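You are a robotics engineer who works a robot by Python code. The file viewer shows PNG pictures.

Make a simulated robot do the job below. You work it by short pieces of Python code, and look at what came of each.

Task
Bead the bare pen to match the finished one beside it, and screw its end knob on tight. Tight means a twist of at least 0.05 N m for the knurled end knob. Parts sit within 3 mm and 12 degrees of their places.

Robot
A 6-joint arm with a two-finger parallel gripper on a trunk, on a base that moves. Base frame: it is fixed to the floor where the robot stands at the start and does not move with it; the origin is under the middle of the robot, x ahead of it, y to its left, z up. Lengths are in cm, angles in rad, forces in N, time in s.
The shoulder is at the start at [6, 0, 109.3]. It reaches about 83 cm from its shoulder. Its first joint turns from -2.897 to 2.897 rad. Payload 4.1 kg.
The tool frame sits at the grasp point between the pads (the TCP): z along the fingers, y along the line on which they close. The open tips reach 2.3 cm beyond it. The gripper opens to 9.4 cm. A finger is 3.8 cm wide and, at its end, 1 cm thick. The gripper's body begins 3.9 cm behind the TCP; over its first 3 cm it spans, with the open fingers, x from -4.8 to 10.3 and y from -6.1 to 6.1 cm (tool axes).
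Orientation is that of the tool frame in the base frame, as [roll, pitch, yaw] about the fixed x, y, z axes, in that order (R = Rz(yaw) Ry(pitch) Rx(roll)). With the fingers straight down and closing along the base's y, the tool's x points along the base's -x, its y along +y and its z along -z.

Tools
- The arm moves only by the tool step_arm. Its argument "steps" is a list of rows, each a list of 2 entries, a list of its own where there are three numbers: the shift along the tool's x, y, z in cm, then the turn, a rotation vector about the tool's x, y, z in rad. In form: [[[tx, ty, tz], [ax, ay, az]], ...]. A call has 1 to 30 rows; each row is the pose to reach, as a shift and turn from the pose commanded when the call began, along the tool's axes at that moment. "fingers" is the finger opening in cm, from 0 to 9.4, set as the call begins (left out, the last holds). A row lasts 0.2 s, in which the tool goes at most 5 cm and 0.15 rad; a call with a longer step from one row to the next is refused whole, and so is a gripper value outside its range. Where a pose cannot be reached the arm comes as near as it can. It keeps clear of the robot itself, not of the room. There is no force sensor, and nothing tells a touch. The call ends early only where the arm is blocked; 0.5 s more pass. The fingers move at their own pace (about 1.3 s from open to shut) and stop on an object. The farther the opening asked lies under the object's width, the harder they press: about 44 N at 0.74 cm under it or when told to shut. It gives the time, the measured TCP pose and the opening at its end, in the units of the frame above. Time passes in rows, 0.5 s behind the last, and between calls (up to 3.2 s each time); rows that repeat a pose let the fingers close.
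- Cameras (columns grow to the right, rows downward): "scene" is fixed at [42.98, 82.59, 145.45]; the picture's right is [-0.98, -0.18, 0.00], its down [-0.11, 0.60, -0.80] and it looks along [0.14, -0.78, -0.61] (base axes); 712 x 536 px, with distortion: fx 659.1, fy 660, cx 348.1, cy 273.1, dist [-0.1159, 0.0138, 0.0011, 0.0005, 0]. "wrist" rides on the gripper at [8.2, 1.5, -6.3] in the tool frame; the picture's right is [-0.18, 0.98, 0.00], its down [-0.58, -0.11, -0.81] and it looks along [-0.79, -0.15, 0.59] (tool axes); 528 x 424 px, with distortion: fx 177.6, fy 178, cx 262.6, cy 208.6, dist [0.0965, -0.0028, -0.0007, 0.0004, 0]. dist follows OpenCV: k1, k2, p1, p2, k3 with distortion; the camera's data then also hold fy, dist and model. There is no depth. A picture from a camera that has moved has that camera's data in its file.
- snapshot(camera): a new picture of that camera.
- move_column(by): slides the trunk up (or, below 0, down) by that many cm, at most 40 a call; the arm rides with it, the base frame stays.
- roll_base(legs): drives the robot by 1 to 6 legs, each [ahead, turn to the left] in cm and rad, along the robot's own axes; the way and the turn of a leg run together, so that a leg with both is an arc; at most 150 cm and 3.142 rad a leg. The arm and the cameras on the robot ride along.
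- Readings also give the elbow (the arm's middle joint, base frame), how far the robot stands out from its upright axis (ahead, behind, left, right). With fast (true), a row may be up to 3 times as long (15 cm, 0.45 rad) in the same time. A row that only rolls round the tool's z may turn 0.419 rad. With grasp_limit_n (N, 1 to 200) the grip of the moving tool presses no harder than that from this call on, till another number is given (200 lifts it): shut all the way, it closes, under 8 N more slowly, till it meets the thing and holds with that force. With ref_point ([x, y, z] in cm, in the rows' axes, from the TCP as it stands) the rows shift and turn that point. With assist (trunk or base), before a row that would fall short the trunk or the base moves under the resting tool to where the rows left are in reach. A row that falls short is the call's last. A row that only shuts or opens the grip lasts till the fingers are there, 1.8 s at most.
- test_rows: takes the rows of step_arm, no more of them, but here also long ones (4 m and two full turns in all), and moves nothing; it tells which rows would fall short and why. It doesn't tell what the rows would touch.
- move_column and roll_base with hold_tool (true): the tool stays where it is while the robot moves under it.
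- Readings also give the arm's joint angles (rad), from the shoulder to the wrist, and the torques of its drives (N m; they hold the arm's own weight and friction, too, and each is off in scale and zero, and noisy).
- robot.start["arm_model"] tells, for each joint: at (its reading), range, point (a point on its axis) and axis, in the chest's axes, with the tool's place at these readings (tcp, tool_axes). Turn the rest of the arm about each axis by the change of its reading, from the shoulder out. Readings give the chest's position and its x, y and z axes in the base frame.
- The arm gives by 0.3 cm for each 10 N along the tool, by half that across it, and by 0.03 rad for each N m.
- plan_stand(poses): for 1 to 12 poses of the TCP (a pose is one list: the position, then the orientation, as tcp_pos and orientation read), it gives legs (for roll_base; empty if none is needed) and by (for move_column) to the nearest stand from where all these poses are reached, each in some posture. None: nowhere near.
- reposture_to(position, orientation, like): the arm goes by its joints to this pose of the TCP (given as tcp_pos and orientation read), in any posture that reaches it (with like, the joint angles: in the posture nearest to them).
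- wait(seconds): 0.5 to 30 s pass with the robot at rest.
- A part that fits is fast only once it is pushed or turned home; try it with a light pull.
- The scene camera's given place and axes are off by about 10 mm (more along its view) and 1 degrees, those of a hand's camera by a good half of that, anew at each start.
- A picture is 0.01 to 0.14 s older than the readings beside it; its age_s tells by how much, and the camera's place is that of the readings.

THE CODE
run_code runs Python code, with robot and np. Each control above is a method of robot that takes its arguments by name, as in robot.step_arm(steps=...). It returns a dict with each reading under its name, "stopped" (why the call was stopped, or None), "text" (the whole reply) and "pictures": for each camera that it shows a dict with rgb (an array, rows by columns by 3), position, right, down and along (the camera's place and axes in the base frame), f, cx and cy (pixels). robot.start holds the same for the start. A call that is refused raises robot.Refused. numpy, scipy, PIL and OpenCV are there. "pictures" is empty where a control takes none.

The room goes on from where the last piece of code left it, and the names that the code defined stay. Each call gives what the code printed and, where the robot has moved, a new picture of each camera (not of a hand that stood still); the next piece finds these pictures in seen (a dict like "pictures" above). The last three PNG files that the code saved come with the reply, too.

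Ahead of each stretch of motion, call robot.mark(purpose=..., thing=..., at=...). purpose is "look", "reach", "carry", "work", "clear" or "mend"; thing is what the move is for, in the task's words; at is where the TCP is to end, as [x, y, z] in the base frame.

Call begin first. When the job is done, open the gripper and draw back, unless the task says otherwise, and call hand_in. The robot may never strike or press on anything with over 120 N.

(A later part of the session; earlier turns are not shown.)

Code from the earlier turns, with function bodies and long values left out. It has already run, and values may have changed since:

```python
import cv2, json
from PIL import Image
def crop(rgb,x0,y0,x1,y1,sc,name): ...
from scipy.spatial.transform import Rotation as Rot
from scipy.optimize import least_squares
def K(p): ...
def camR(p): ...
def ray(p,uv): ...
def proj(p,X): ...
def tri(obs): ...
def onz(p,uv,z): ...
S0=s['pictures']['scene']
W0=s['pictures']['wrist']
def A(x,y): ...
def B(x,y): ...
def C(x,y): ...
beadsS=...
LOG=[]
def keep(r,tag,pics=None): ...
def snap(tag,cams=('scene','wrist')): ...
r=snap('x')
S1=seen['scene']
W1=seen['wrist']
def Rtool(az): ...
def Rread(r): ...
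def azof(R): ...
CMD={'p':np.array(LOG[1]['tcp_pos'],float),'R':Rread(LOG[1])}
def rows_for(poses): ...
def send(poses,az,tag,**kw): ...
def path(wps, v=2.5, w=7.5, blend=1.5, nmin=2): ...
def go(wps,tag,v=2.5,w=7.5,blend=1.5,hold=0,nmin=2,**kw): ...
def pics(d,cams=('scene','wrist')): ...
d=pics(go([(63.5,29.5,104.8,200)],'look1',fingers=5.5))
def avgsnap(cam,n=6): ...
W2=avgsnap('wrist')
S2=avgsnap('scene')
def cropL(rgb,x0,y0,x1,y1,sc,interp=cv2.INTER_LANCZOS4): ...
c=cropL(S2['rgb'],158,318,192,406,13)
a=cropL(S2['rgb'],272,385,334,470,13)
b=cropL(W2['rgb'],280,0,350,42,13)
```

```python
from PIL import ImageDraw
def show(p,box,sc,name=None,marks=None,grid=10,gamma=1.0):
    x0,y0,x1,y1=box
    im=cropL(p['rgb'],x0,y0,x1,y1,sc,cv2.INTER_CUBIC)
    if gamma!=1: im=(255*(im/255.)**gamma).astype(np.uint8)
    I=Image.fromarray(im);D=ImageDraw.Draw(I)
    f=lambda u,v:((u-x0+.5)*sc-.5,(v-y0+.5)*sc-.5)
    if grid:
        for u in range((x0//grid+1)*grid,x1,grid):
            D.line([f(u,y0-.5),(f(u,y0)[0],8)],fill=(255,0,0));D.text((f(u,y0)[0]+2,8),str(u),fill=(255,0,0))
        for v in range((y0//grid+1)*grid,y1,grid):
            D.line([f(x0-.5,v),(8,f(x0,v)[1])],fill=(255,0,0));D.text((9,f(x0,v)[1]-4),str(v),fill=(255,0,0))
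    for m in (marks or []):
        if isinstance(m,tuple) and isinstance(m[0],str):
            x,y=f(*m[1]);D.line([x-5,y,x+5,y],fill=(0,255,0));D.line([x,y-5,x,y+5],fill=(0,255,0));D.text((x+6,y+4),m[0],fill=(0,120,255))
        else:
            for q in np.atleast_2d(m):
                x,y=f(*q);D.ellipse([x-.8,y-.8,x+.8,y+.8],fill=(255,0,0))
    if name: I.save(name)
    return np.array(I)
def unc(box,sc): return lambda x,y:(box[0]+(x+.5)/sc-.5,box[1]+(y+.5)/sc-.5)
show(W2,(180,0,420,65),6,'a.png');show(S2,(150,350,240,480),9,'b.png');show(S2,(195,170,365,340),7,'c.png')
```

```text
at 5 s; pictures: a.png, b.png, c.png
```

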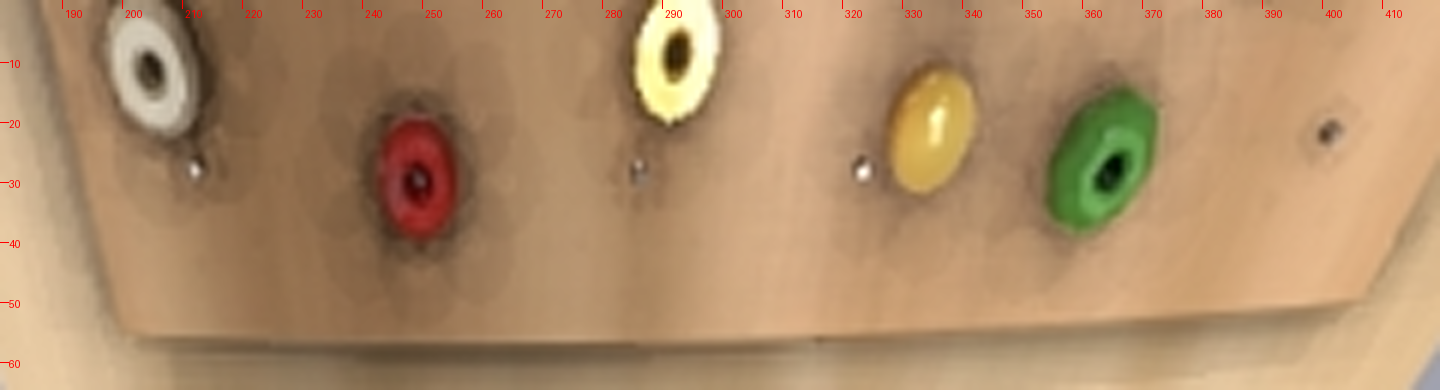

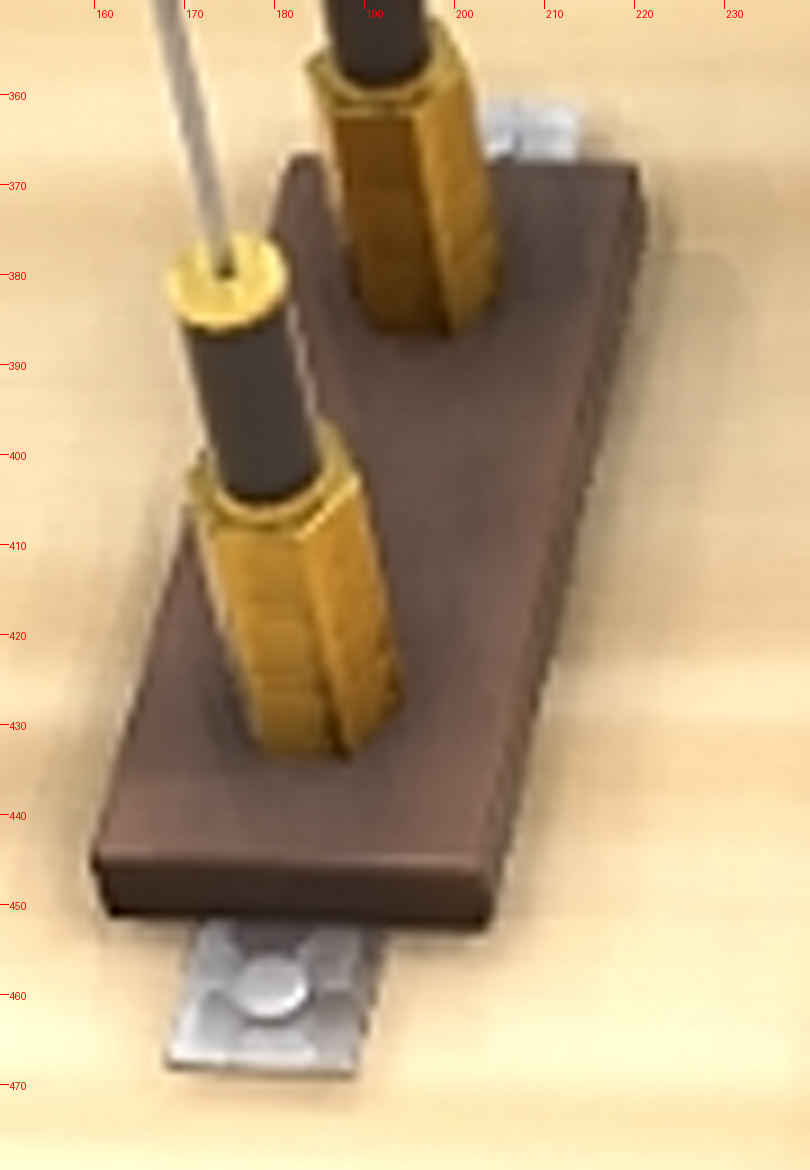

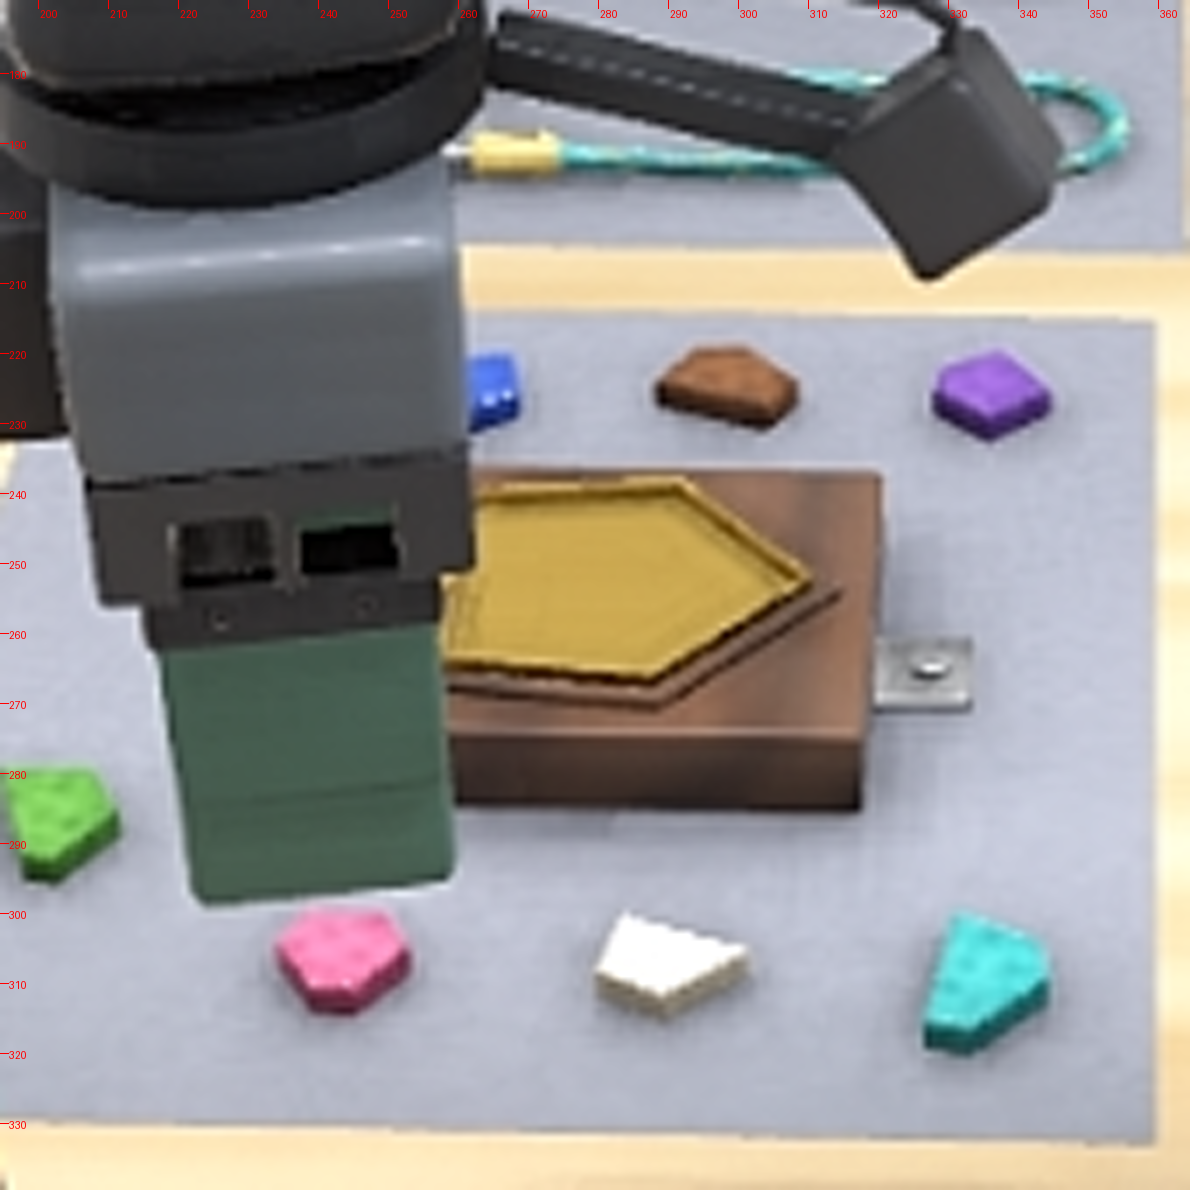

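```python
from scipy import ndimage as ndi
def darkc(p,uv,rad=2.6,frac=0.5,it=3):
    V=p['rgb'].astype(float).max(axis=2); u,v=uv
    g=np.arange(-rad,rad+1e-9,0.125); X,Y=np.meshgrid(g,g); M=X**2+Y**2<=rad**2
    for _ in range(it):
        I=ndi.map_coordinates(V,[v+Y,u+X],order=3,mode='nearest') if False else cv2.remap(V.astype(np.float32),(u+X).astype(np.float32),(v+Y).astype(np.float32),cv2.INTER_CUBIC,borderMode=cv2.BORDER_REPLICATE)
        lo=I[M].min(); hi=np.percentile(I[M],85); thr=lo+frac*(hi-lo)
        Wt=np.clip((thr-I)/(0.25*(hi-lo))+.5,0,1)*M
        u+=(Wt*X).sum()/Wt.sum(); v+=(Wt*Y).sum()/Wt.sum()
    return (u,v)
OBS=[]  # (name, view id or 'S', uv, sigma)
def ob(n,v,uv,sg=0.35): OBS.append((n,v,tuple(float(x) for x in uv),sg))
for n,uv in beadsS.items():
    if n!='knob': ob('h_'+n,'S',darkc(S2,uv),0.3)
b1=unc((235,0),7); c1=unc((240,110),10); a2=unc((180,0),6); e2=unc((180,90),6); sb=unc((150,350),9); sc_=unc((195,170),7)
for n,xy in dict(white=(150,398),blue=(287,219),red=(305,513),pinkA=(413,298),goldA=(485,497),pinkB=(619,201),teal=(686,461),green=(722,648),goldB=(853,376),purple=(857,527)).items():
    ob('h_'+n,1,darkc(W1,b1(*xy),2.4),0.3)
for n,xy in dict(white=(150,70),red=(419,182),goldA=(677,55),green=(1110,172)).items(): ob('h_'+n,2,darkc(W2,a2(*xy),4.2),0.5)
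for n,xy in dict(white=(277,414),blue=(435,293),red=(424,391),pinkA=(548,257)).items(): ob('h_'+n,0,C(*xy),0.6)
pegS=dict(L0=(296,129),R0=(527,132),R1=(519,262),L2=(264,395),R2=(512,400),R3=(504,546),L5=(207,869),R5=(486,876))
for n,xy in pegS.items(): ob('p_'+n,'S',B(*xy),0.4)
for n,xy in dict(L0=(154,458),R0=(210,138),R1=(382,208),L2=(445,547),R2=(547,268),R3=(701,322),L5=(840,663),R5=(992,417)).items(): ob('p_'+n,1,b1(*xy),0.4)
for n,xy in dict(L0=(196,167),L2=(638,171),L5=(1329,132)).items(): ob('p_'+n,2,a2(*xy),0.5)
ob('p_R0',0,C(343,291),0.6);ob('p_R1',0,C(508,232),0.6);ob('p_L2',0,C(569,336),0.6)
# board corners (top)
ob('bFL','S',B(205,72),.6);ob('bFL',1,b1(66,538),.7);ob('bFL',2,a2(126,336),.8)
ob('bNL','S',B(78,972),.6);ob('bNL',1,b1(848,760),.7);ob('bNL',2,a2(1362,298),.8)
ob('bNR','S',B(604,984),.6);ob('bNR',1,b1(1152,305),.7)
# pen stand
ob('scrN','S',sb(270,983),.4);ob('scrN',1,c1(762,308),.5);ob('scrN',2,e2(940,228),.4)
ob('scrF',1,c1(156,170),.5);ob('scrF',2,e2(381,236),.4);ob('scrF',0,C(208,612),.7)
ob('sNL','S',sb(90,860),.5);ob('sFL','S',sb(289,155),.5);ob('sFR','S',sb(640,166),.5);ob('sNR','S',sb(489,868),.6)
ob('sFL',2,e2(433,335),.5);ob('sFR',2,e2(426,153),.5);ob('sNR',2,e2(929,143),.5)
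ob('sFL',1,c1(191,299),.5);ob('sFR',1,c1(236,102),.6);ob('sNR',1,c1(759,227),.6)
ob('tabNR','S',sb(357,1072),.5);ob('tabNR',2,e2(994,176),.5);ob('tabNR',1,c1(808,270),.6)
ob('collar','S',sb(226,276),.4);ob('collar',1,c1(654,525),.4)
ob('mat1','S',sc_(1155,1144),.5);ob('mat2','S',sc_(1155,321),.5)
ob('mat1',0,C(180,219),.5);ob('mat2',0,unc((130,110),4)(570,100),.5)
for i,uv in [(0,W0),(1,W1)]: LOG[i]['pictures']['wrist']=uv
def toolpose(i):
    d=LOG[i]; return np.array(d['tcp_pos'],float),Rread(d)
# nominal mount
ms=[]
for i in range(3):
    t,R=toolpose(i);p=LOG[i]['pictures']['wrist']; ms.append((R.T@(p['position']-t),R.T@camR(p))); print(ms[-1][0],Rot.from_matrix(ms[-1][1]).as_rotvec())
show(S2,(150,195,380,536),3,'a.png',marks=[(n,uv) for n,v,uv,_ in OBS if v=='S'])
show(W1,(0,0,528,260),3,'b.png',marks=[(n,uv) for n,v,uv,_ in OBS if v==1],grid=20)
show(W2,(0,0,528,260),3,'c.png',marks=[(n,uv) for n,v,uv,_ in OBS if v==2],grid=20)
```

```text
[ 8.229  1.471 -6.271] [-0.677 -0.817  1.612]
[ 8.25   1.694 -6.291] [-0.68  -0.817  1.608]
[ 8.263  1.47  -6.354] [-0.677 -0.815  1.613]
at 5 s; pictures: a.png, b.png, c.png
```

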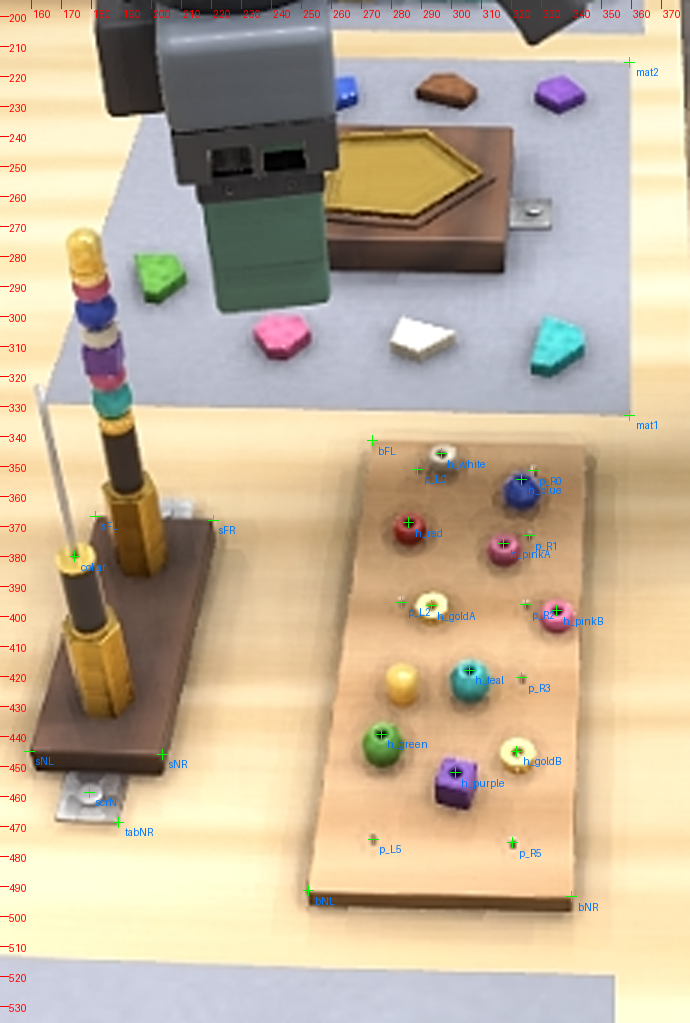

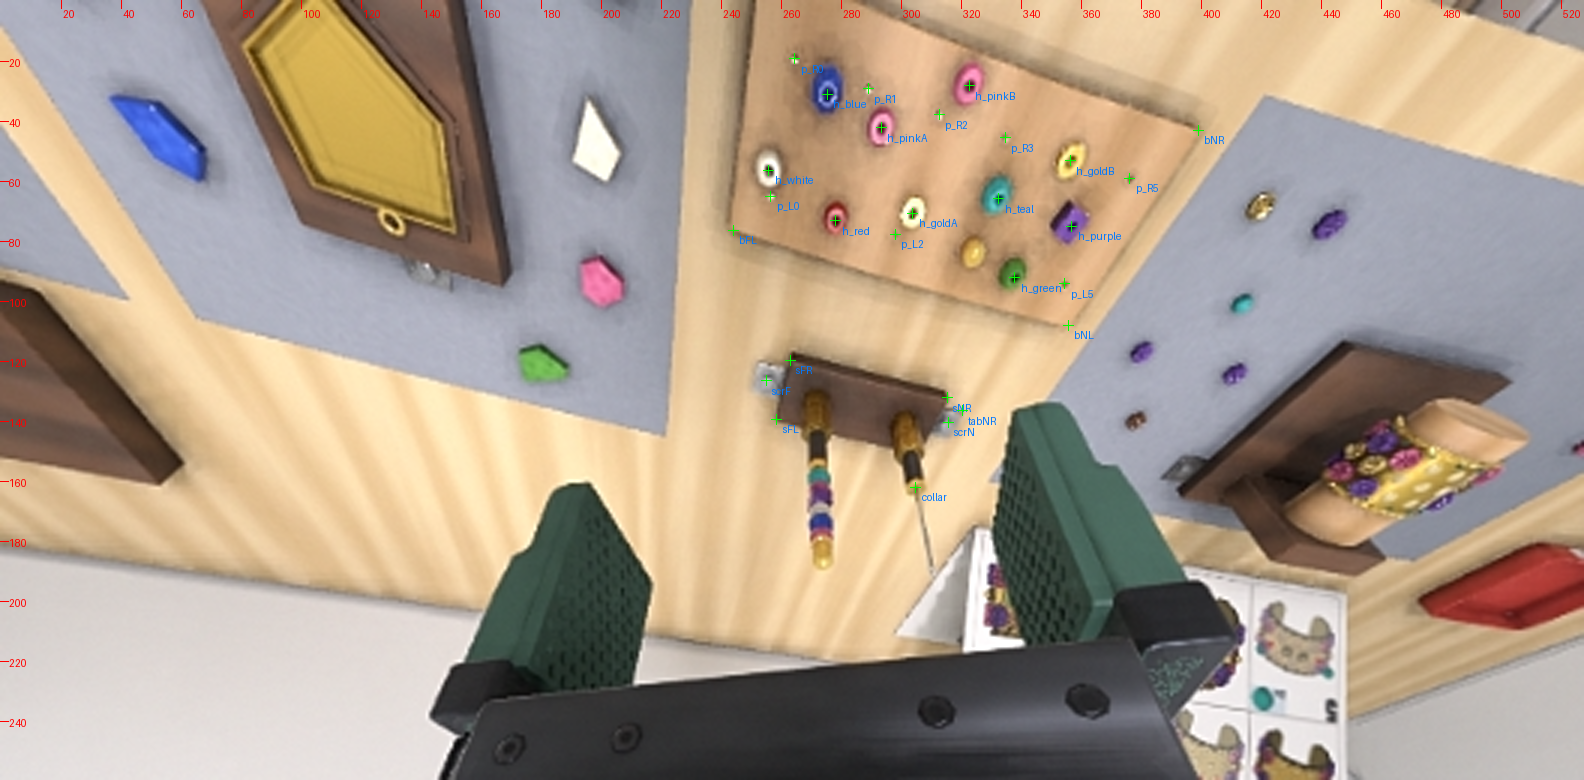

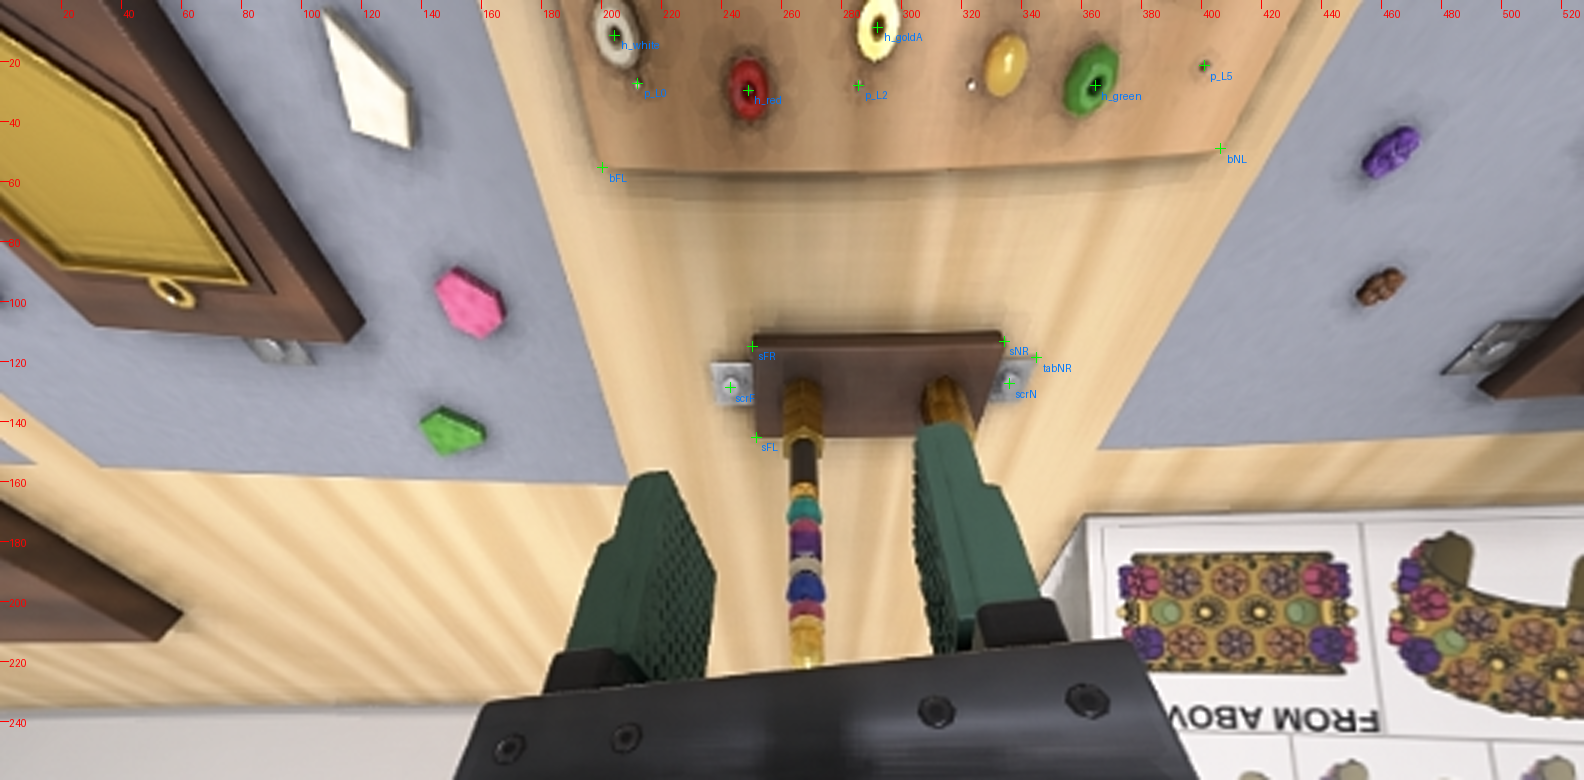

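```python
def corner(p,uv,w=4):
    im=p['rgb'].astype(np.float32); g=(im[...,0]-im[...,2]); g=np.clip(g,-20,45)*0+im[...,0]
    c=np.array([[uv]],np.float32); cv2.cornerSubPix(np.ascontiguousarray(g),c,(w,w),(-1,-1),(3,50,1e-3)); 
    print(np.round(uv,1),c[0,0]); return c[0,0]
t3=unc((0,0),3)
ob('mat3',1,corner(W1,t3(666,436)),.4);ob('mat4',1,corner(W1,t3(196,318)),.4);ob('mat4',2,corner(W2,t3(100,467)),.5)
ob('mat4','S',corner(S0,(204,214)),.4);ob('mat3','S',corner(S0,(156,329)),.5)
ob('mat5','S',corner(S0,(124,513)),.4);ob('mat6','S',corner(S0,(355,520)),.4)
ob('mat6',1,corner(W1,t3(1265,96)),.4);ob('mat5',2,corner(W2,t3(1098,450)),.4)
ob('mat7',1,corner(W1,t3(130,299)),.5);ob('mat7',2,corner(W2,t3(38,464)),.7);ob('mat7','S',corner(S0,(208,205)),.5)
MP=np.mean([ms[0][0],ms[2][0]],axis=0); MR=Rot.from_matrix([ms[0][1],ms[2][1]]).mean().as_matrix()
def given_tool(i):
    p=LOG[i]['pictures']['wrist']; R=camR(p)@MR.T; return p['position']-R@MP,R
CAL={'w':np.zeros(6),'s':np.zeros(6),'v':{}}
def mount(w=None):
    w=CAL['w'] if w is None else w
    return MP+w[:3],Rot.from_rotvec(w[3:]).as_matrix()@MR
def tool(i,dv=None):
    t,R=given_tool(i); dv=CAL['v'].get(i,np.zeros(6)) if dv is None else dv
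    return t+dv[:3],Rot.from_rotvec(dv[3:]).as_matrix()@R
def mkcam(p,pos,R):
    q=dict(p); q['position']=pos;q['right'],q['down'],q['along']=R.T; return q
def wcam(i,w=None,dv=None):
    t,R=tool(i,dv);mp,mr=mount(w); return mkcam(LOG[i]['pictures']['wrist'],t+R@mp,R@mr)
def tcam(i=2,w=None):
    mp,mr=mount(w); return mkcam(LOG[i]['pictures']['wrist'],mp,mr)
def scam(i=2,sv=None):
    sv=CAL['s'] if sv is None else sv
    return mkcam(LOG[i]['pictures']['scene'],S0['position']+sv[:3],Rot.from_rotvec(sv[3:]).as_matrix()@camR(S0))
def fproj(p,X):
    R=np.array([p['right'],p['down'],p['along']]).T
    Xc=(np.asarray(X,float)-p['position'])@R; x=Xc[...,0]/Xc[...,2];y=Xc[...,1]/Xc[...,2]
    k1,k2,p1,p2,k3=p['dist'];r2=x*x+y*y;f=1+k1*r2+k2*r2*r2
    return np.stack([p['f']*(x*f+2*p1*x*y+p2*(r2+2*x*x))+p['cx'],p['fy']*(y*f+p1*(r2+2*y*y)+2*p2*x*y)+p['cy']],-1)
PT={}
EXTRA=[]
VSIG={0:(0.4,0.006),1:(0.1,0.002)}
def BA(verbose=True,vs=(0.04,0.001)):
    from collections import Counter
    cnt=Counter(o[0] for o in OBS); names=[n for n in cnt if cnt[n]>1]; obs=[o for o in OBS if cnt[o[0]]>1]
    views=sorted({o[1] for o in obs if o[1]!='S'}|set(XV))
    for n in names:
        if n not in PT: PT[n]=tri([(scam() if o[1]=='S' else wcam(o[1]),o[2]) for o in obs if o[0]==n])[0]
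    xn=list(XP)
    x0=np.r_[CAL['w'],CAL['s'],np.concatenate([CAL['v'].get(v,np.zeros(6)) for v in views]),np.concatenate([PT[n] for n in names]),[XP[k] for k in xn]]
    nv=len(views);ix={n:i for i,n in enumerate(names)}
    grp={v:[o for o in obs if o[1]==v] for v in ['S']+views}
    G={v:(np.array([ix[o[0]] for o in g],int),np.array([o[2] for o in g]).reshape(-1,2),np.array([o[3] for o in g])) for v,g in grp.items()}
    def un(x): return x[:6],x[6:12],dict(zip(views,x[12:12+6*nv].reshape(-1,6))),x[12+6*nv:12+6*nv+3*len(names)].reshape(-1,3),dict(zip(xn,x[12+6*nv+3*len(names):]))
    def f(x,det=False):
        w,sv,dv,P,xp=un(x);r=[];D={}
        for v,(i,uv,sg) in G.items():
            if len(i)==0: continue
            c=scam(2,sv) if v=='S' else wcam(v,w,dv[v]); e=fproj(c,P[i])-uv; D[v]=e; r.append((e/sg[:,None]).ravel())
        if det: return D
        r+=[w[:3]/0.4,w[3:]/0.008,sv[:3]/1.0,sv[3:]/0.015]
        for v in views:
            a,b=VSIG.get(v,vs); r+=[dv[v][:3]/a,dv[v][3:]/b]
        for e in EXTRA: r.append(e(w,sv,dv,dict(zip(names,P)),xp))
        return np.concatenate(r)
    res=least_squares(f,x0,loss='soft_l1',f_scale=2.0,x_scale='jac')
    w,sv,dv,P,xp=un(res.x);CAL['w']=w;CAL['s']=sv;CAL['v'].update(dv);PT.update(zip(names,P));XP.update(xp)
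    sd=np.sqrt(np.diag(np.linalg.pinv(res.jac.T@res.jac)))
    print('cost',res.cost,'n',len(res.fun)-len(x0));print('w',w[:3],w[3:]*1000,'sd',sd[:3],sd[3:6]*1000);print('s',sv[:3],sv[3:]*1000,'sd',sd[6:9]);print({k:round(float(v),3) for k,v in xp.items()})
    D=f(res.x,True)
    for v in D:
        print(v,'rms %.2f'%np.sqrt((D[v]**2).mean()),(dv[v][:3],dv[v][3:]*1000) if v!='S' else '',[(o[0],np.round(e,1).tolist()) for o,e in zip(grp[v],D[v]) if np.linalg.norm(e)>2.5*o[3]])
    if verbose:
        for n in names: print(n,PT[n])
XV=[];XP={}
BA()
```

```text
[221.7 145. ] [221.269 145.385]
[ 65.  105.7] [ 65.04  105.798]
[ 33.  155.3] [ 32.916 155.421]
[204 214] [204.04  213.309]
[156 329] [156. 329.]
[124 513] [125.766 512.169]
[355 520] [354.459 519.549]
[421.3  31.7] [421.545  30.873]
[365.7 149.7] [365.117 149.371]
[43.  99.3] [43.002 99.625]
[ 12.3 154.3] [ 11.632 154.264]
[208 205] [207.733 203.662]
cost 24.825600896847153 n 83
w [ 0.575  0.038 -0.212] [ 3.897 -2.655  4.685] sd [0.378 0.31  0.406] [5.455 5.454 5.6  ]
s [-0.178  0.002 -1.65 ] [-3.507 13.713 -2.344] sd [0.558 0.588 0.574]
{}
S rms 0.16  []
0 rms 0.19 (array([0.039, 0.175, 0.2  ]), array([ 0.576, -1.241, -0.125])) []
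1 rms 0.34 (array([ 0.047, -0.116,  0.012]), array([-0.447, -1.517, -0.844])) [('mat3', [-0.4, 2.0])]
2 rms 0.16 (array([-0.007,  0.015, -0.002]), array([0.131, 0.28 , 0.142])) []
h_white [59.446 23.093 85.334]
h_blue [55.648 24.643 86.039]
h_red [59.787 27.371 85.402]
h_pinkA [55.712 27.747 85.369]
h_goldA [57.885 31.3   85.06 ]
h_pinkB [52.903 30.908 85.384]
h_teal [55.446 34.989 85.968]
h_green [57.947 38.515 85.921]
h_goldB [53.056 37.69  85.117]
h_purple [54.889 39.648 85.89 ]
p_L0 [60.429 23.637 84.796]
p_R0 [55.517 22.831 84.844]
p_R1 [54.917 26.565 84.791]
p_L2 [59.168 31.069 84.734]
p_R2 [54.274 30.316 84.811]
p_R3 [53.659 33.999 84.81 ]
p_L5 [57.327 42.209 84.731]
p_R5 [52.444 41.399 84.749]
bFL [62.843 22.154 84.65 ]
bNL [59.042 44.574 84.485]
bNR [49.998 43.041 84.511]
scrN [68.225 41.891 84.055]
scrF [70.746 27.423 83.947]
sFL [72.848 29.099 84.818]
sFR [68.008 28.336 84.866]
sNR [65.965 40.175 84.802]
tabNR [66.93  42.648 83.683]
collar [68.869 38.238 92.654]
mat1 [52.277 17.156 83.568]
mat2 [ 57.195 -12.304  83.459]
mat3 [79.78  21.537 83.154]
mat4 [83.787 -8.04  83.301]
mat5 [71.539 49.139 83.478]
mat6 [48.069 45.27  83.678]
mat7 [ 84.234 -11.054  83.324]
at 5 s; pictures: none, as the robot has not moved
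```

```python
def fingerlines(g,hw=1.9,zt=2.3,th=1.0,z0=0.5):
    L=[];t=np.linspace(0,1,25)[:,None]
    for sgn in(1,-1):
        c=lambda x,y,z:np.array([x,sgn*(g/2+y),z])
        for a,b in [(c(-hw,0,zt),c(hw,0,zt)),(c(-hw,th,zt),c(hw,th,zt)),(c(hw,0,zt),c(hw,th,zt)),(c(-hw,0,zt),c(-hw,th,zt)),(c(hw,0,zt),c(hw,0,-2)),(c(-hw,0,zt),c(-hw,0,-2)),(c(hw,th,zt),c(hw,th,z0)),(c(-hw,th,zt),c(-hw,th,z0))]:
            L.append(a+(b-a)*t)
    return np.vstack(L)
def tw(i,X): t,R=tool(i); return t+np.asarray(X)@R.T
show(W2,(190,130,350,230),9,'a.png',marks=[fproj(tcam(),fingerlines(5.5))])
show(W1,(160,125,400,230),6,'b.png',marks=[fproj(tcam(),fingerlines(9.4))])
a=show(S2,(200,230,280,310),8,None,marks=[fproj(scam(),tw(2,fingerlines(5.5)))])
b=show(S1,(255,110,355,190),8,None,marks=[fproj(scam(),tw(1,fingerlines(9.4)))])
Image.fromarray(np.hstack([a,b])).save('c.png')
```

```text
at 5 s; pictures: a.png, b.png, c.png
```

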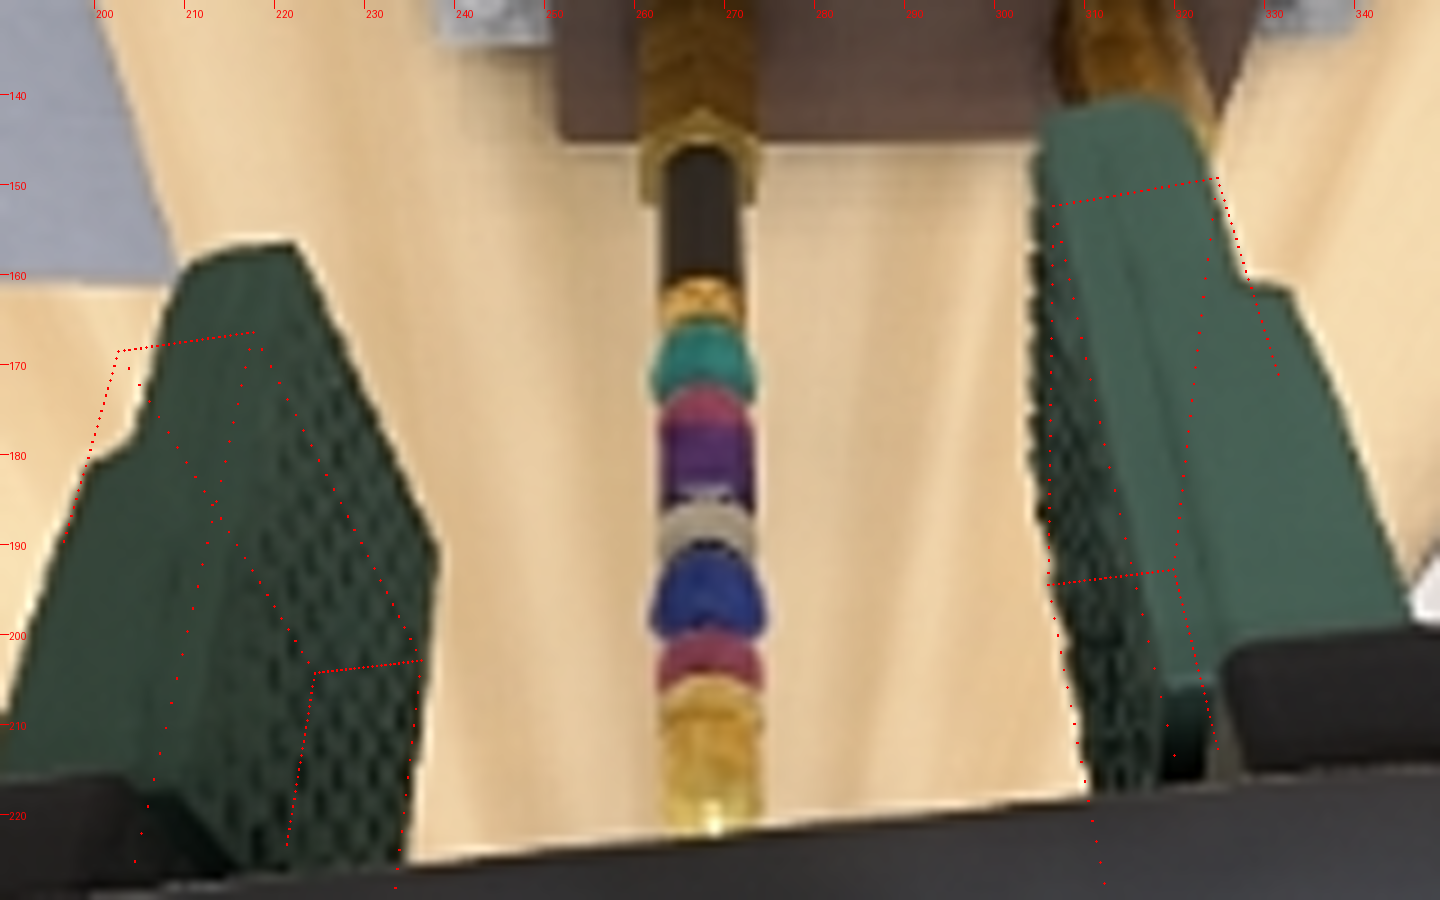

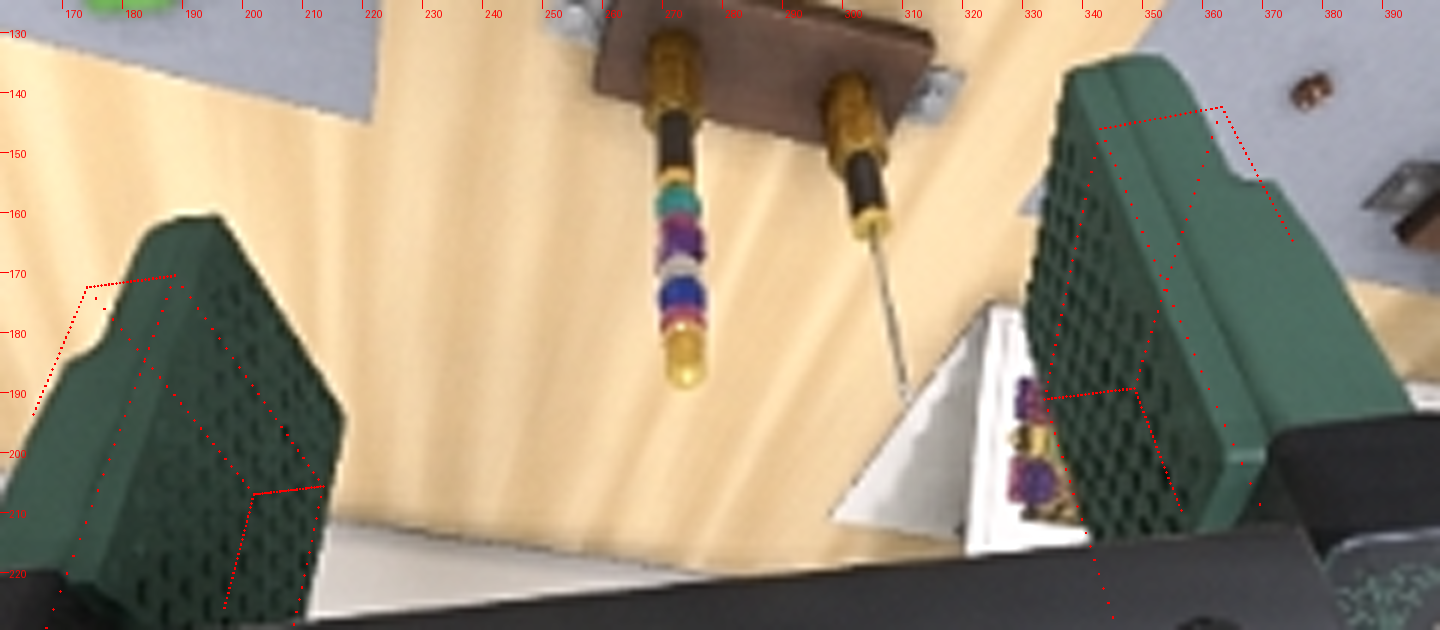

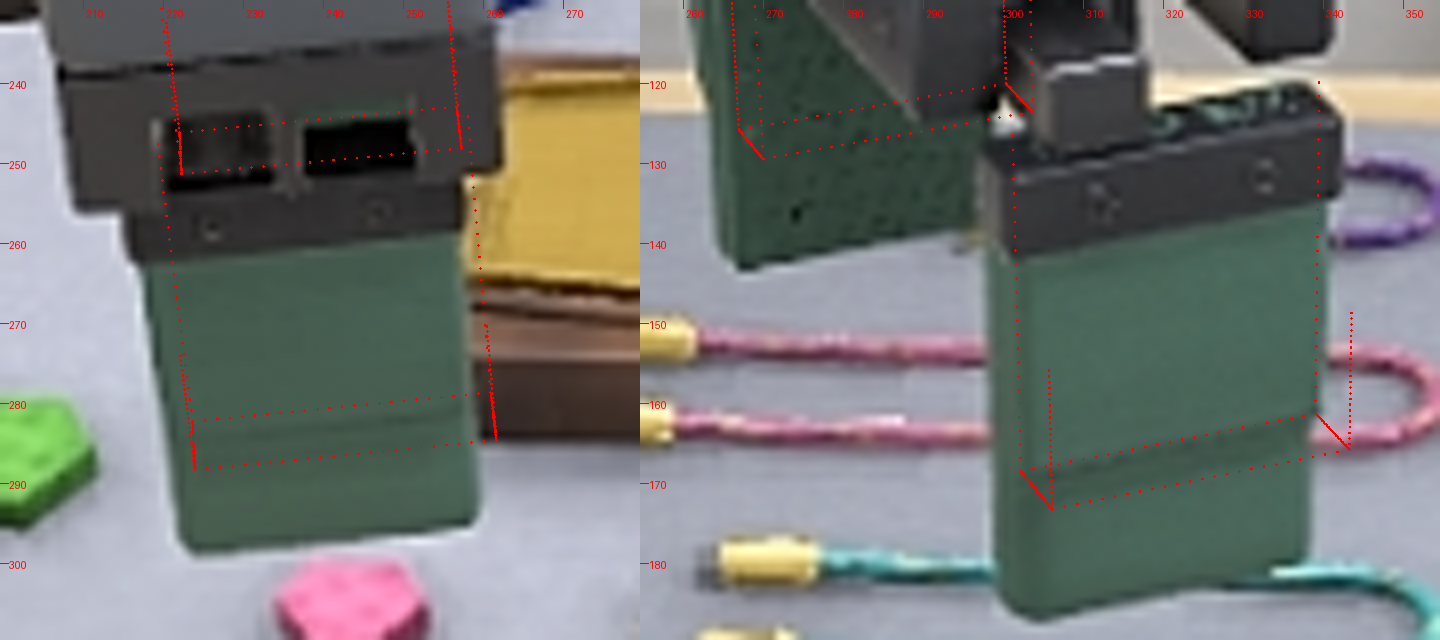

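```python
XP.update(hw=1.9,th=0.9,dg=0.0)
FOB=[] # (cam 'W'/'S', view, gap, sign, xsign, outer, uv)
u2=unc((190,130),9);u1=unc((160,125),6);v2=unc((200,230),8);v1=unc((255,110),8)
FOB+=[('W',2,5.5,-1,1,0,u2(294,241)),('W',2,5.5,-1,-1,0,u2(440,547)),('W',2,5.5,1,1,0,u2(1037,116)),('W',2,5.5,1,-1,0,u2(1035,515)),
      ('W',1,9.4,-1,1,0,u1(219,214)),('W',1,9.4,-1,-1,0,u1(345,416)),('W',1,9.4,1,1,0,u1(1065,73)),('W',1,9.4,1,-1,0,u1(1023,305)),
      ('S',2,5.5,1,-1,1,v2(182,556)),('S',2,5.5,1,1,1,v2(482,523)),('S',1,9.4,1,-1,1,v1(395,622)),('S',1,9.4,1,1,1,v1(672,565)),('S',1,9.4,-1,-1,0,v1(102,272))]
def fingres(w,sv,dv,P,xp):
    r=[];tc=tcam(2,w);s_=scam(2,sv)
    for c,v,g,sg,xs,o,uv in FOB:
        X=np.array([xs*xp['hw'],sg*((g+xp['dg'])/2+o*xp['th']),2.3])
        if c=='W': r.append((fproj(tc,X)-uv)/0.7)
        else:
            t,R=tool(v,dv[v]); r.append((fproj(s_,t+R@X)-uv)/0.7)
    r.append([(xp['hw']-1.9)/.1,(xp['th']-1)/.15,xp['dg']/.15])
    return np.concatenate(r)
EXTRA[:]=[fingres]
OBS[:]=[o for o in OBS if not(o[0]=='mat3' and o[1]=='S')]
BA()
print(fingres(CAL['w'],CAL['s'],CAL['v'],PT,XP)*.7)
fl=lambda g:fingerlines(g+XP['dg'],XP['hw'],2.3,XP['th'])
show(W2,(190,130,350,230),9,'a.png',marks=[fproj(tcam(),fl(5.5))])
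show(W1,(160,125,400,230),6,'b.png',marks=[fproj(tcam(),fl(9.4))])
a=show(S2,(200,230,280,310),8,None,marks=[fproj(scam(),tw(2,fl(5.5)))])
b=show(S1,(255,110,355,190),8,None,marks=[fproj(scam(),tw(1,fl(9.4)))])
Image.fromarray(np.hstack([a,b])).save('c.png')
```

```text
cost 40.745579651309036 n 108
w [ 0.86   0.048 -1.654] [ 5.457 -3.163  6.413] sd [0.087 0.064 0.089] [4.016 4.759 3.743]
s [-0.492  0.023 -0.31 ] [-4.815 10.476 -4.618] sd [0.314 0.398 0.348]
{'hw': 1.836, 'th': 0.903, 'dg': 0.079}
S rms 0.11  []
0 rms 0.20 (array([0.006, 0.158, 0.202]), array([ 0.563, -1.261, -0.44 ])) []
1 rms 0.24 (array([ 0.023, -0.028, -0.055]), array([-0.621, -0.848, -0.6  ])) [('scrN', [-0.9, 0.9])]
2 rms 0.15 (array([-0.003,  0.003,  0.007]), array([0.175, 0.201, 0.147])) []
h_white [59.201 22.957 86.768]
h_blue [55.406 24.519 87.458]
h_red [59.551 27.233 86.824]
h_pinkA [55.476 27.621 86.78 ]
h_goldA [57.657 31.167 86.467]
h_pinkB [52.675 30.785 86.776]
h_teal [55.224 34.86  87.358]
h_green [57.731 38.388 87.319]
h_goldB [52.841 37.567 86.493]
h_purple [54.678 39.522 87.268]
p_L0 [60.186 23.496 86.229]
p_R0 [55.273 22.708 86.267]
p_R1 [54.68  26.44  86.203]
p_L2 [58.941 30.932 86.146]
p_R2 [54.046 30.19  86.209]
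p_R3 [53.438 33.874 86.197]
p_L5 [57.119 42.088 86.125]
p_R5 [52.237 41.278 86.115]
bFL [62.597 22.009 86.095]
bNL [58.84  44.451 85.882]
bNR [49.794 42.927 85.867]
scrN [68.027 41.744 85.483]
scrF [70.514 27.264 85.387]
sFL [72.618 28.936 86.278]
sFR [67.778 28.181 86.312]
sNR [65.759 40.032 86.223]
tabNR [66.733 42.503 85.102]
collar [68.645 38.082 94.076]
mat1 [52.02  17.039 84.993]
mat2 [ 56.866 -12.417  84.958]
mat4 [83.399 -8.103 84.924]
mat5 [71.361 48.992 84.909]
mat6 [47.87  45.162 85.024]
mat7 [ 83.829 -11.094  84.963]
[ 0.212 -0.063  0.062  0.904 -0.278  0.015 -0.139 -4.23  -0.032 -0.045  0.014  0.019  0.139 -0.434 -0.073  3.608  0.736  0.16  -0.85   0.556 -0.577  0.099
  0.273 -0.293  0.509 -0.585 -0.445 -0.452  0.37 ]
at 5 s; pictures: a.png, b.png, c.png
```

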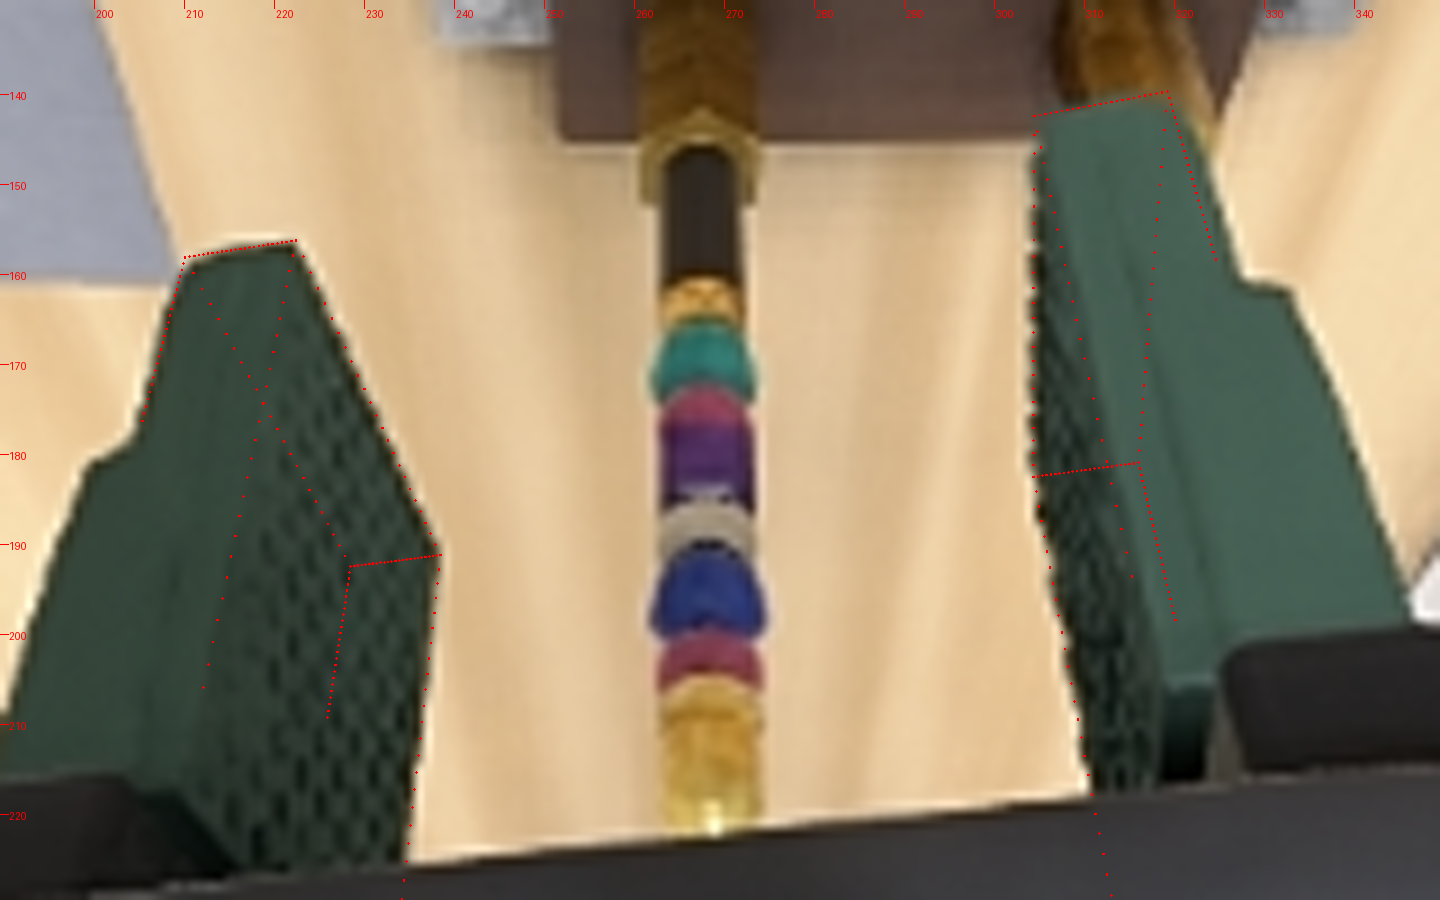

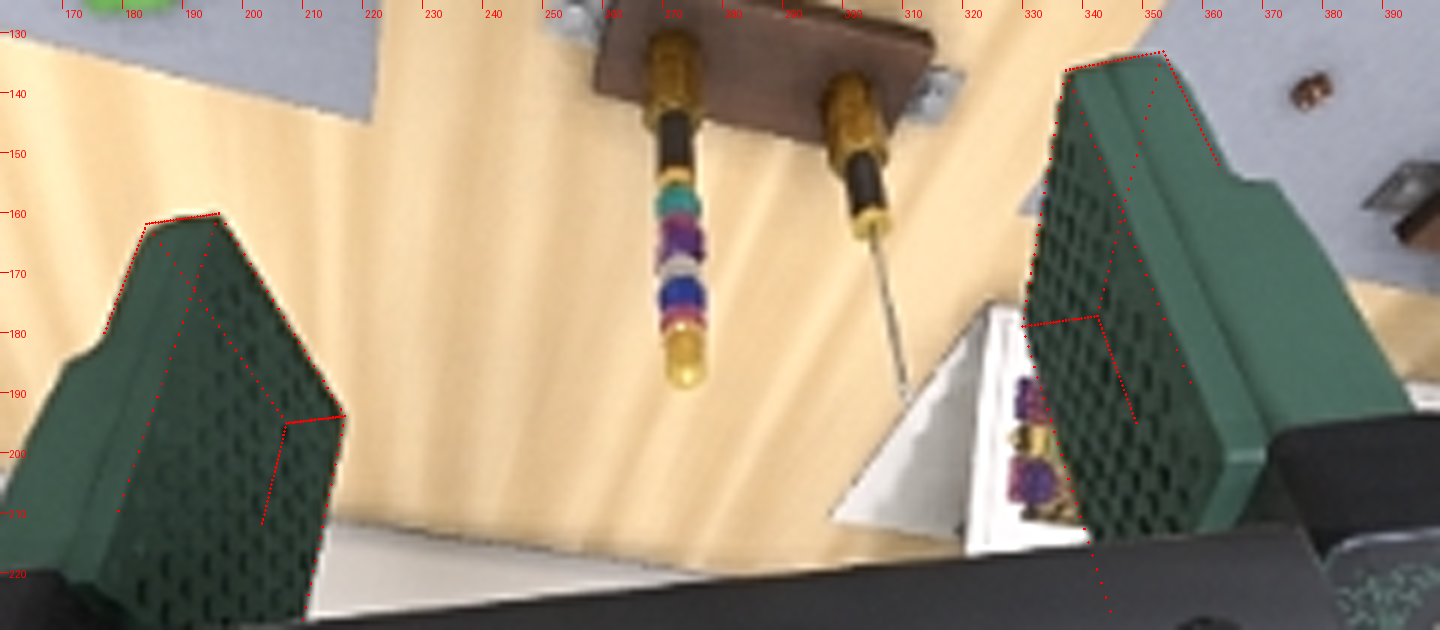

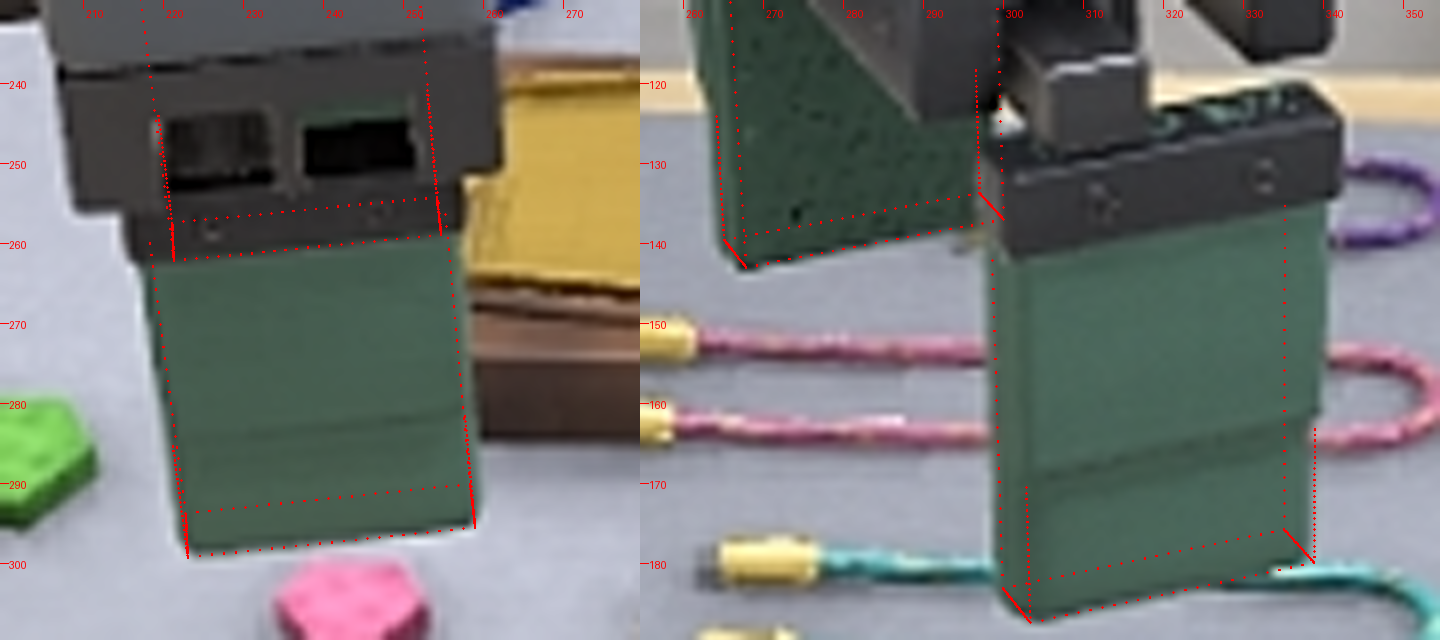

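```python
PT['knob']=tri([(scam(),B(265,560)),(wcam(1),b1(627,590)),(wcam(2),a2(932,128))])[0]; print('knob',PT['knob'])
PT['p_L3']=onz(wcam(2),a2(863,170),86.15); print(PT['p_L3'])
print('rodtop',tri([(scam(),unc((158,318),13)(948-884,72)),(wcam(1),c1(712,822))]))
RAD=dict(white=.6,blue=.75,red=.6,pinkA=.6,goldA=.62,pinkB=.6,teal=.72,green=.72,goldB=.62,purple=.85,knob=.6)
def item(n): return PT['knob'] if n=='knob' else PT['h_'+n]
def clear(n,az,gone,g=None,xo=0):
    c=item(n)[:2];R=Rtool(az);w=2*RAD[n] if n!='purple' else 1.2; g=g or w+0.9
    out=[]
    for m,r in [(m,RAD[m]) for m in RAD if m!=n and m not in gone]+[(k,.1) for k in PT if k.startswith('p_')]:
        q=(PT[m] if m.startswith('p_') else item(m))[:2]-c; u=q@R[:2,0]+xo;v=abs(q@R[:2,1])
        du=max(abs(u)-1.9,0);dv=max(w/2-.08-v,v-(g/2+1.0),0)
        out.append((round(float(np.hypot(du,dv)-r),2),m))
    return min(out)
order=['goldA','teal','pinkB','purple','white','blue','pinkA','goldB','knob']
for k,n in enumerate(order):
    print(n,[(az,clear(n,az,order[:k])[0]) for az in range(160,331,10)])
```

```text
knob [57.742 35.485 86.706]
[58.386 34.718 86.15 ]
rodtop (array([ 68.632,  38.137, 102.249]), [0.05, 0.05])
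goldA [(160, 0.22), (170, 0.43), (180, 0.21), (190, -0.01), (200, -0.1), (210, -0.1), (220, -0.1), (230, -0.1), (240, -0.1), (250, -0.1), (260, -0.1), (270, -0.1), (280, -0.1), (290, -0.1), (300, -0.1), (310, -0.1), (320, -0.1), (330, 0.0)]
teal [(160, -0.35), (170, -0.13), (180, -0.1), (190, -0.07), (200, 0.17), (210, -0.01), (220, -0.17), (230, -0.4), (240, -0.6), (250, -0.6), (260, -0.4), (270, -0.25), (280, -0.18), (290, -0.19), (300, -0.28), (310, -0.44), (320, -0.6), (330, -0.6)]
pinkB [(160, 0.33), (170, 0.07), (180, -0.1), (190, -0.1), (200, -0.1), (210, -0.1), (220, -0.1), (230, -0.1), (240, -0.1), (250, -0.1), (260, -0.1), (270, -0.1), (280, -0.1), (290, -0.1), (300, -0.1), (310, -0.1), (320, -0.01), (330, 0.25)]
purple [(160, -0.21), (170, -0.43), (180, -0.62), (190, -0.37), (200, -0.14), (210, -0.23), (220, 0.06), (230, 0.24), (240, 0.09), (250, -0.06), (260, -0.28), (270, -0.57), (280, -0.52), (290, -0.28), (300, -0.11), (310, -0.01), (320, 0.01), (330, -0.06)]
white [(160, -0.1), (170, -0.1), (180, -0.1), (190, 0.06), (200, 0.25), (210, 0.39), (220, 0.2), (230, 0.01), (240, -0.1), (250, -0.1), (260, -0.1), (270, -0.1), (280, -0.1), (290, -0.1), (300, -0.1), (310, -0.1), (320, -0.1), (330, -0.1)]
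blue [(160, -0.1), (170, -0.1), (180, -0.1), (190, -0.1), (200, -0.1), (210, -0.15), (220, -0.4), (230, -0.1), (240, -0.1), (250, -0.1), (260, -0.1), (270, -0.08), (280, 0.12), (290, -0.1), (300, -0.1), (310, -0.17), (320, -0.37), (330, -0.1)]
pinkA [(160, -0.1), (170, -0.1), (180, -0.1), (190, -0.1), (200, -0.1), (210, -0.1), (220, 0.03), (230, 0.27), (240, 0.32), (250, 0.08), (260, -0.1), (270, -0.1), (280, -0.1), (290, -0.1), (300, -0.1), (310, -0.1), (320, -0.1), (330, -0.1)]
goldB [(160, 1.1), (170, 1.36), (180, 1.52), (190, 1.57), (200, 1.5), (210, 1.33), (220, 1.04), (230, 0.84), (240, 0.94), (250, 1.27), (260, 1.53), (270, 1.69), (280, 1.8), (290, 1.67), (300, 1.5), (310, 1.21), (320, 0.9), (330, 0.85)]
knob [(160, -0.08), (170, -0.1), (180, -0.1), (190, -0.1), (200, -0.1), (210, -0.25), (220, -0.54), (230, -0.4), (240, -0.11), (250, -0.1), (260, -0.1), (270, -0.1), (280, -0.08), (290, 0.08), (300, -0.1), (310, -0.39), (320, -0.55), (330, -0.26)]
at 5 s; pictures: none, as the robot has not moved
```

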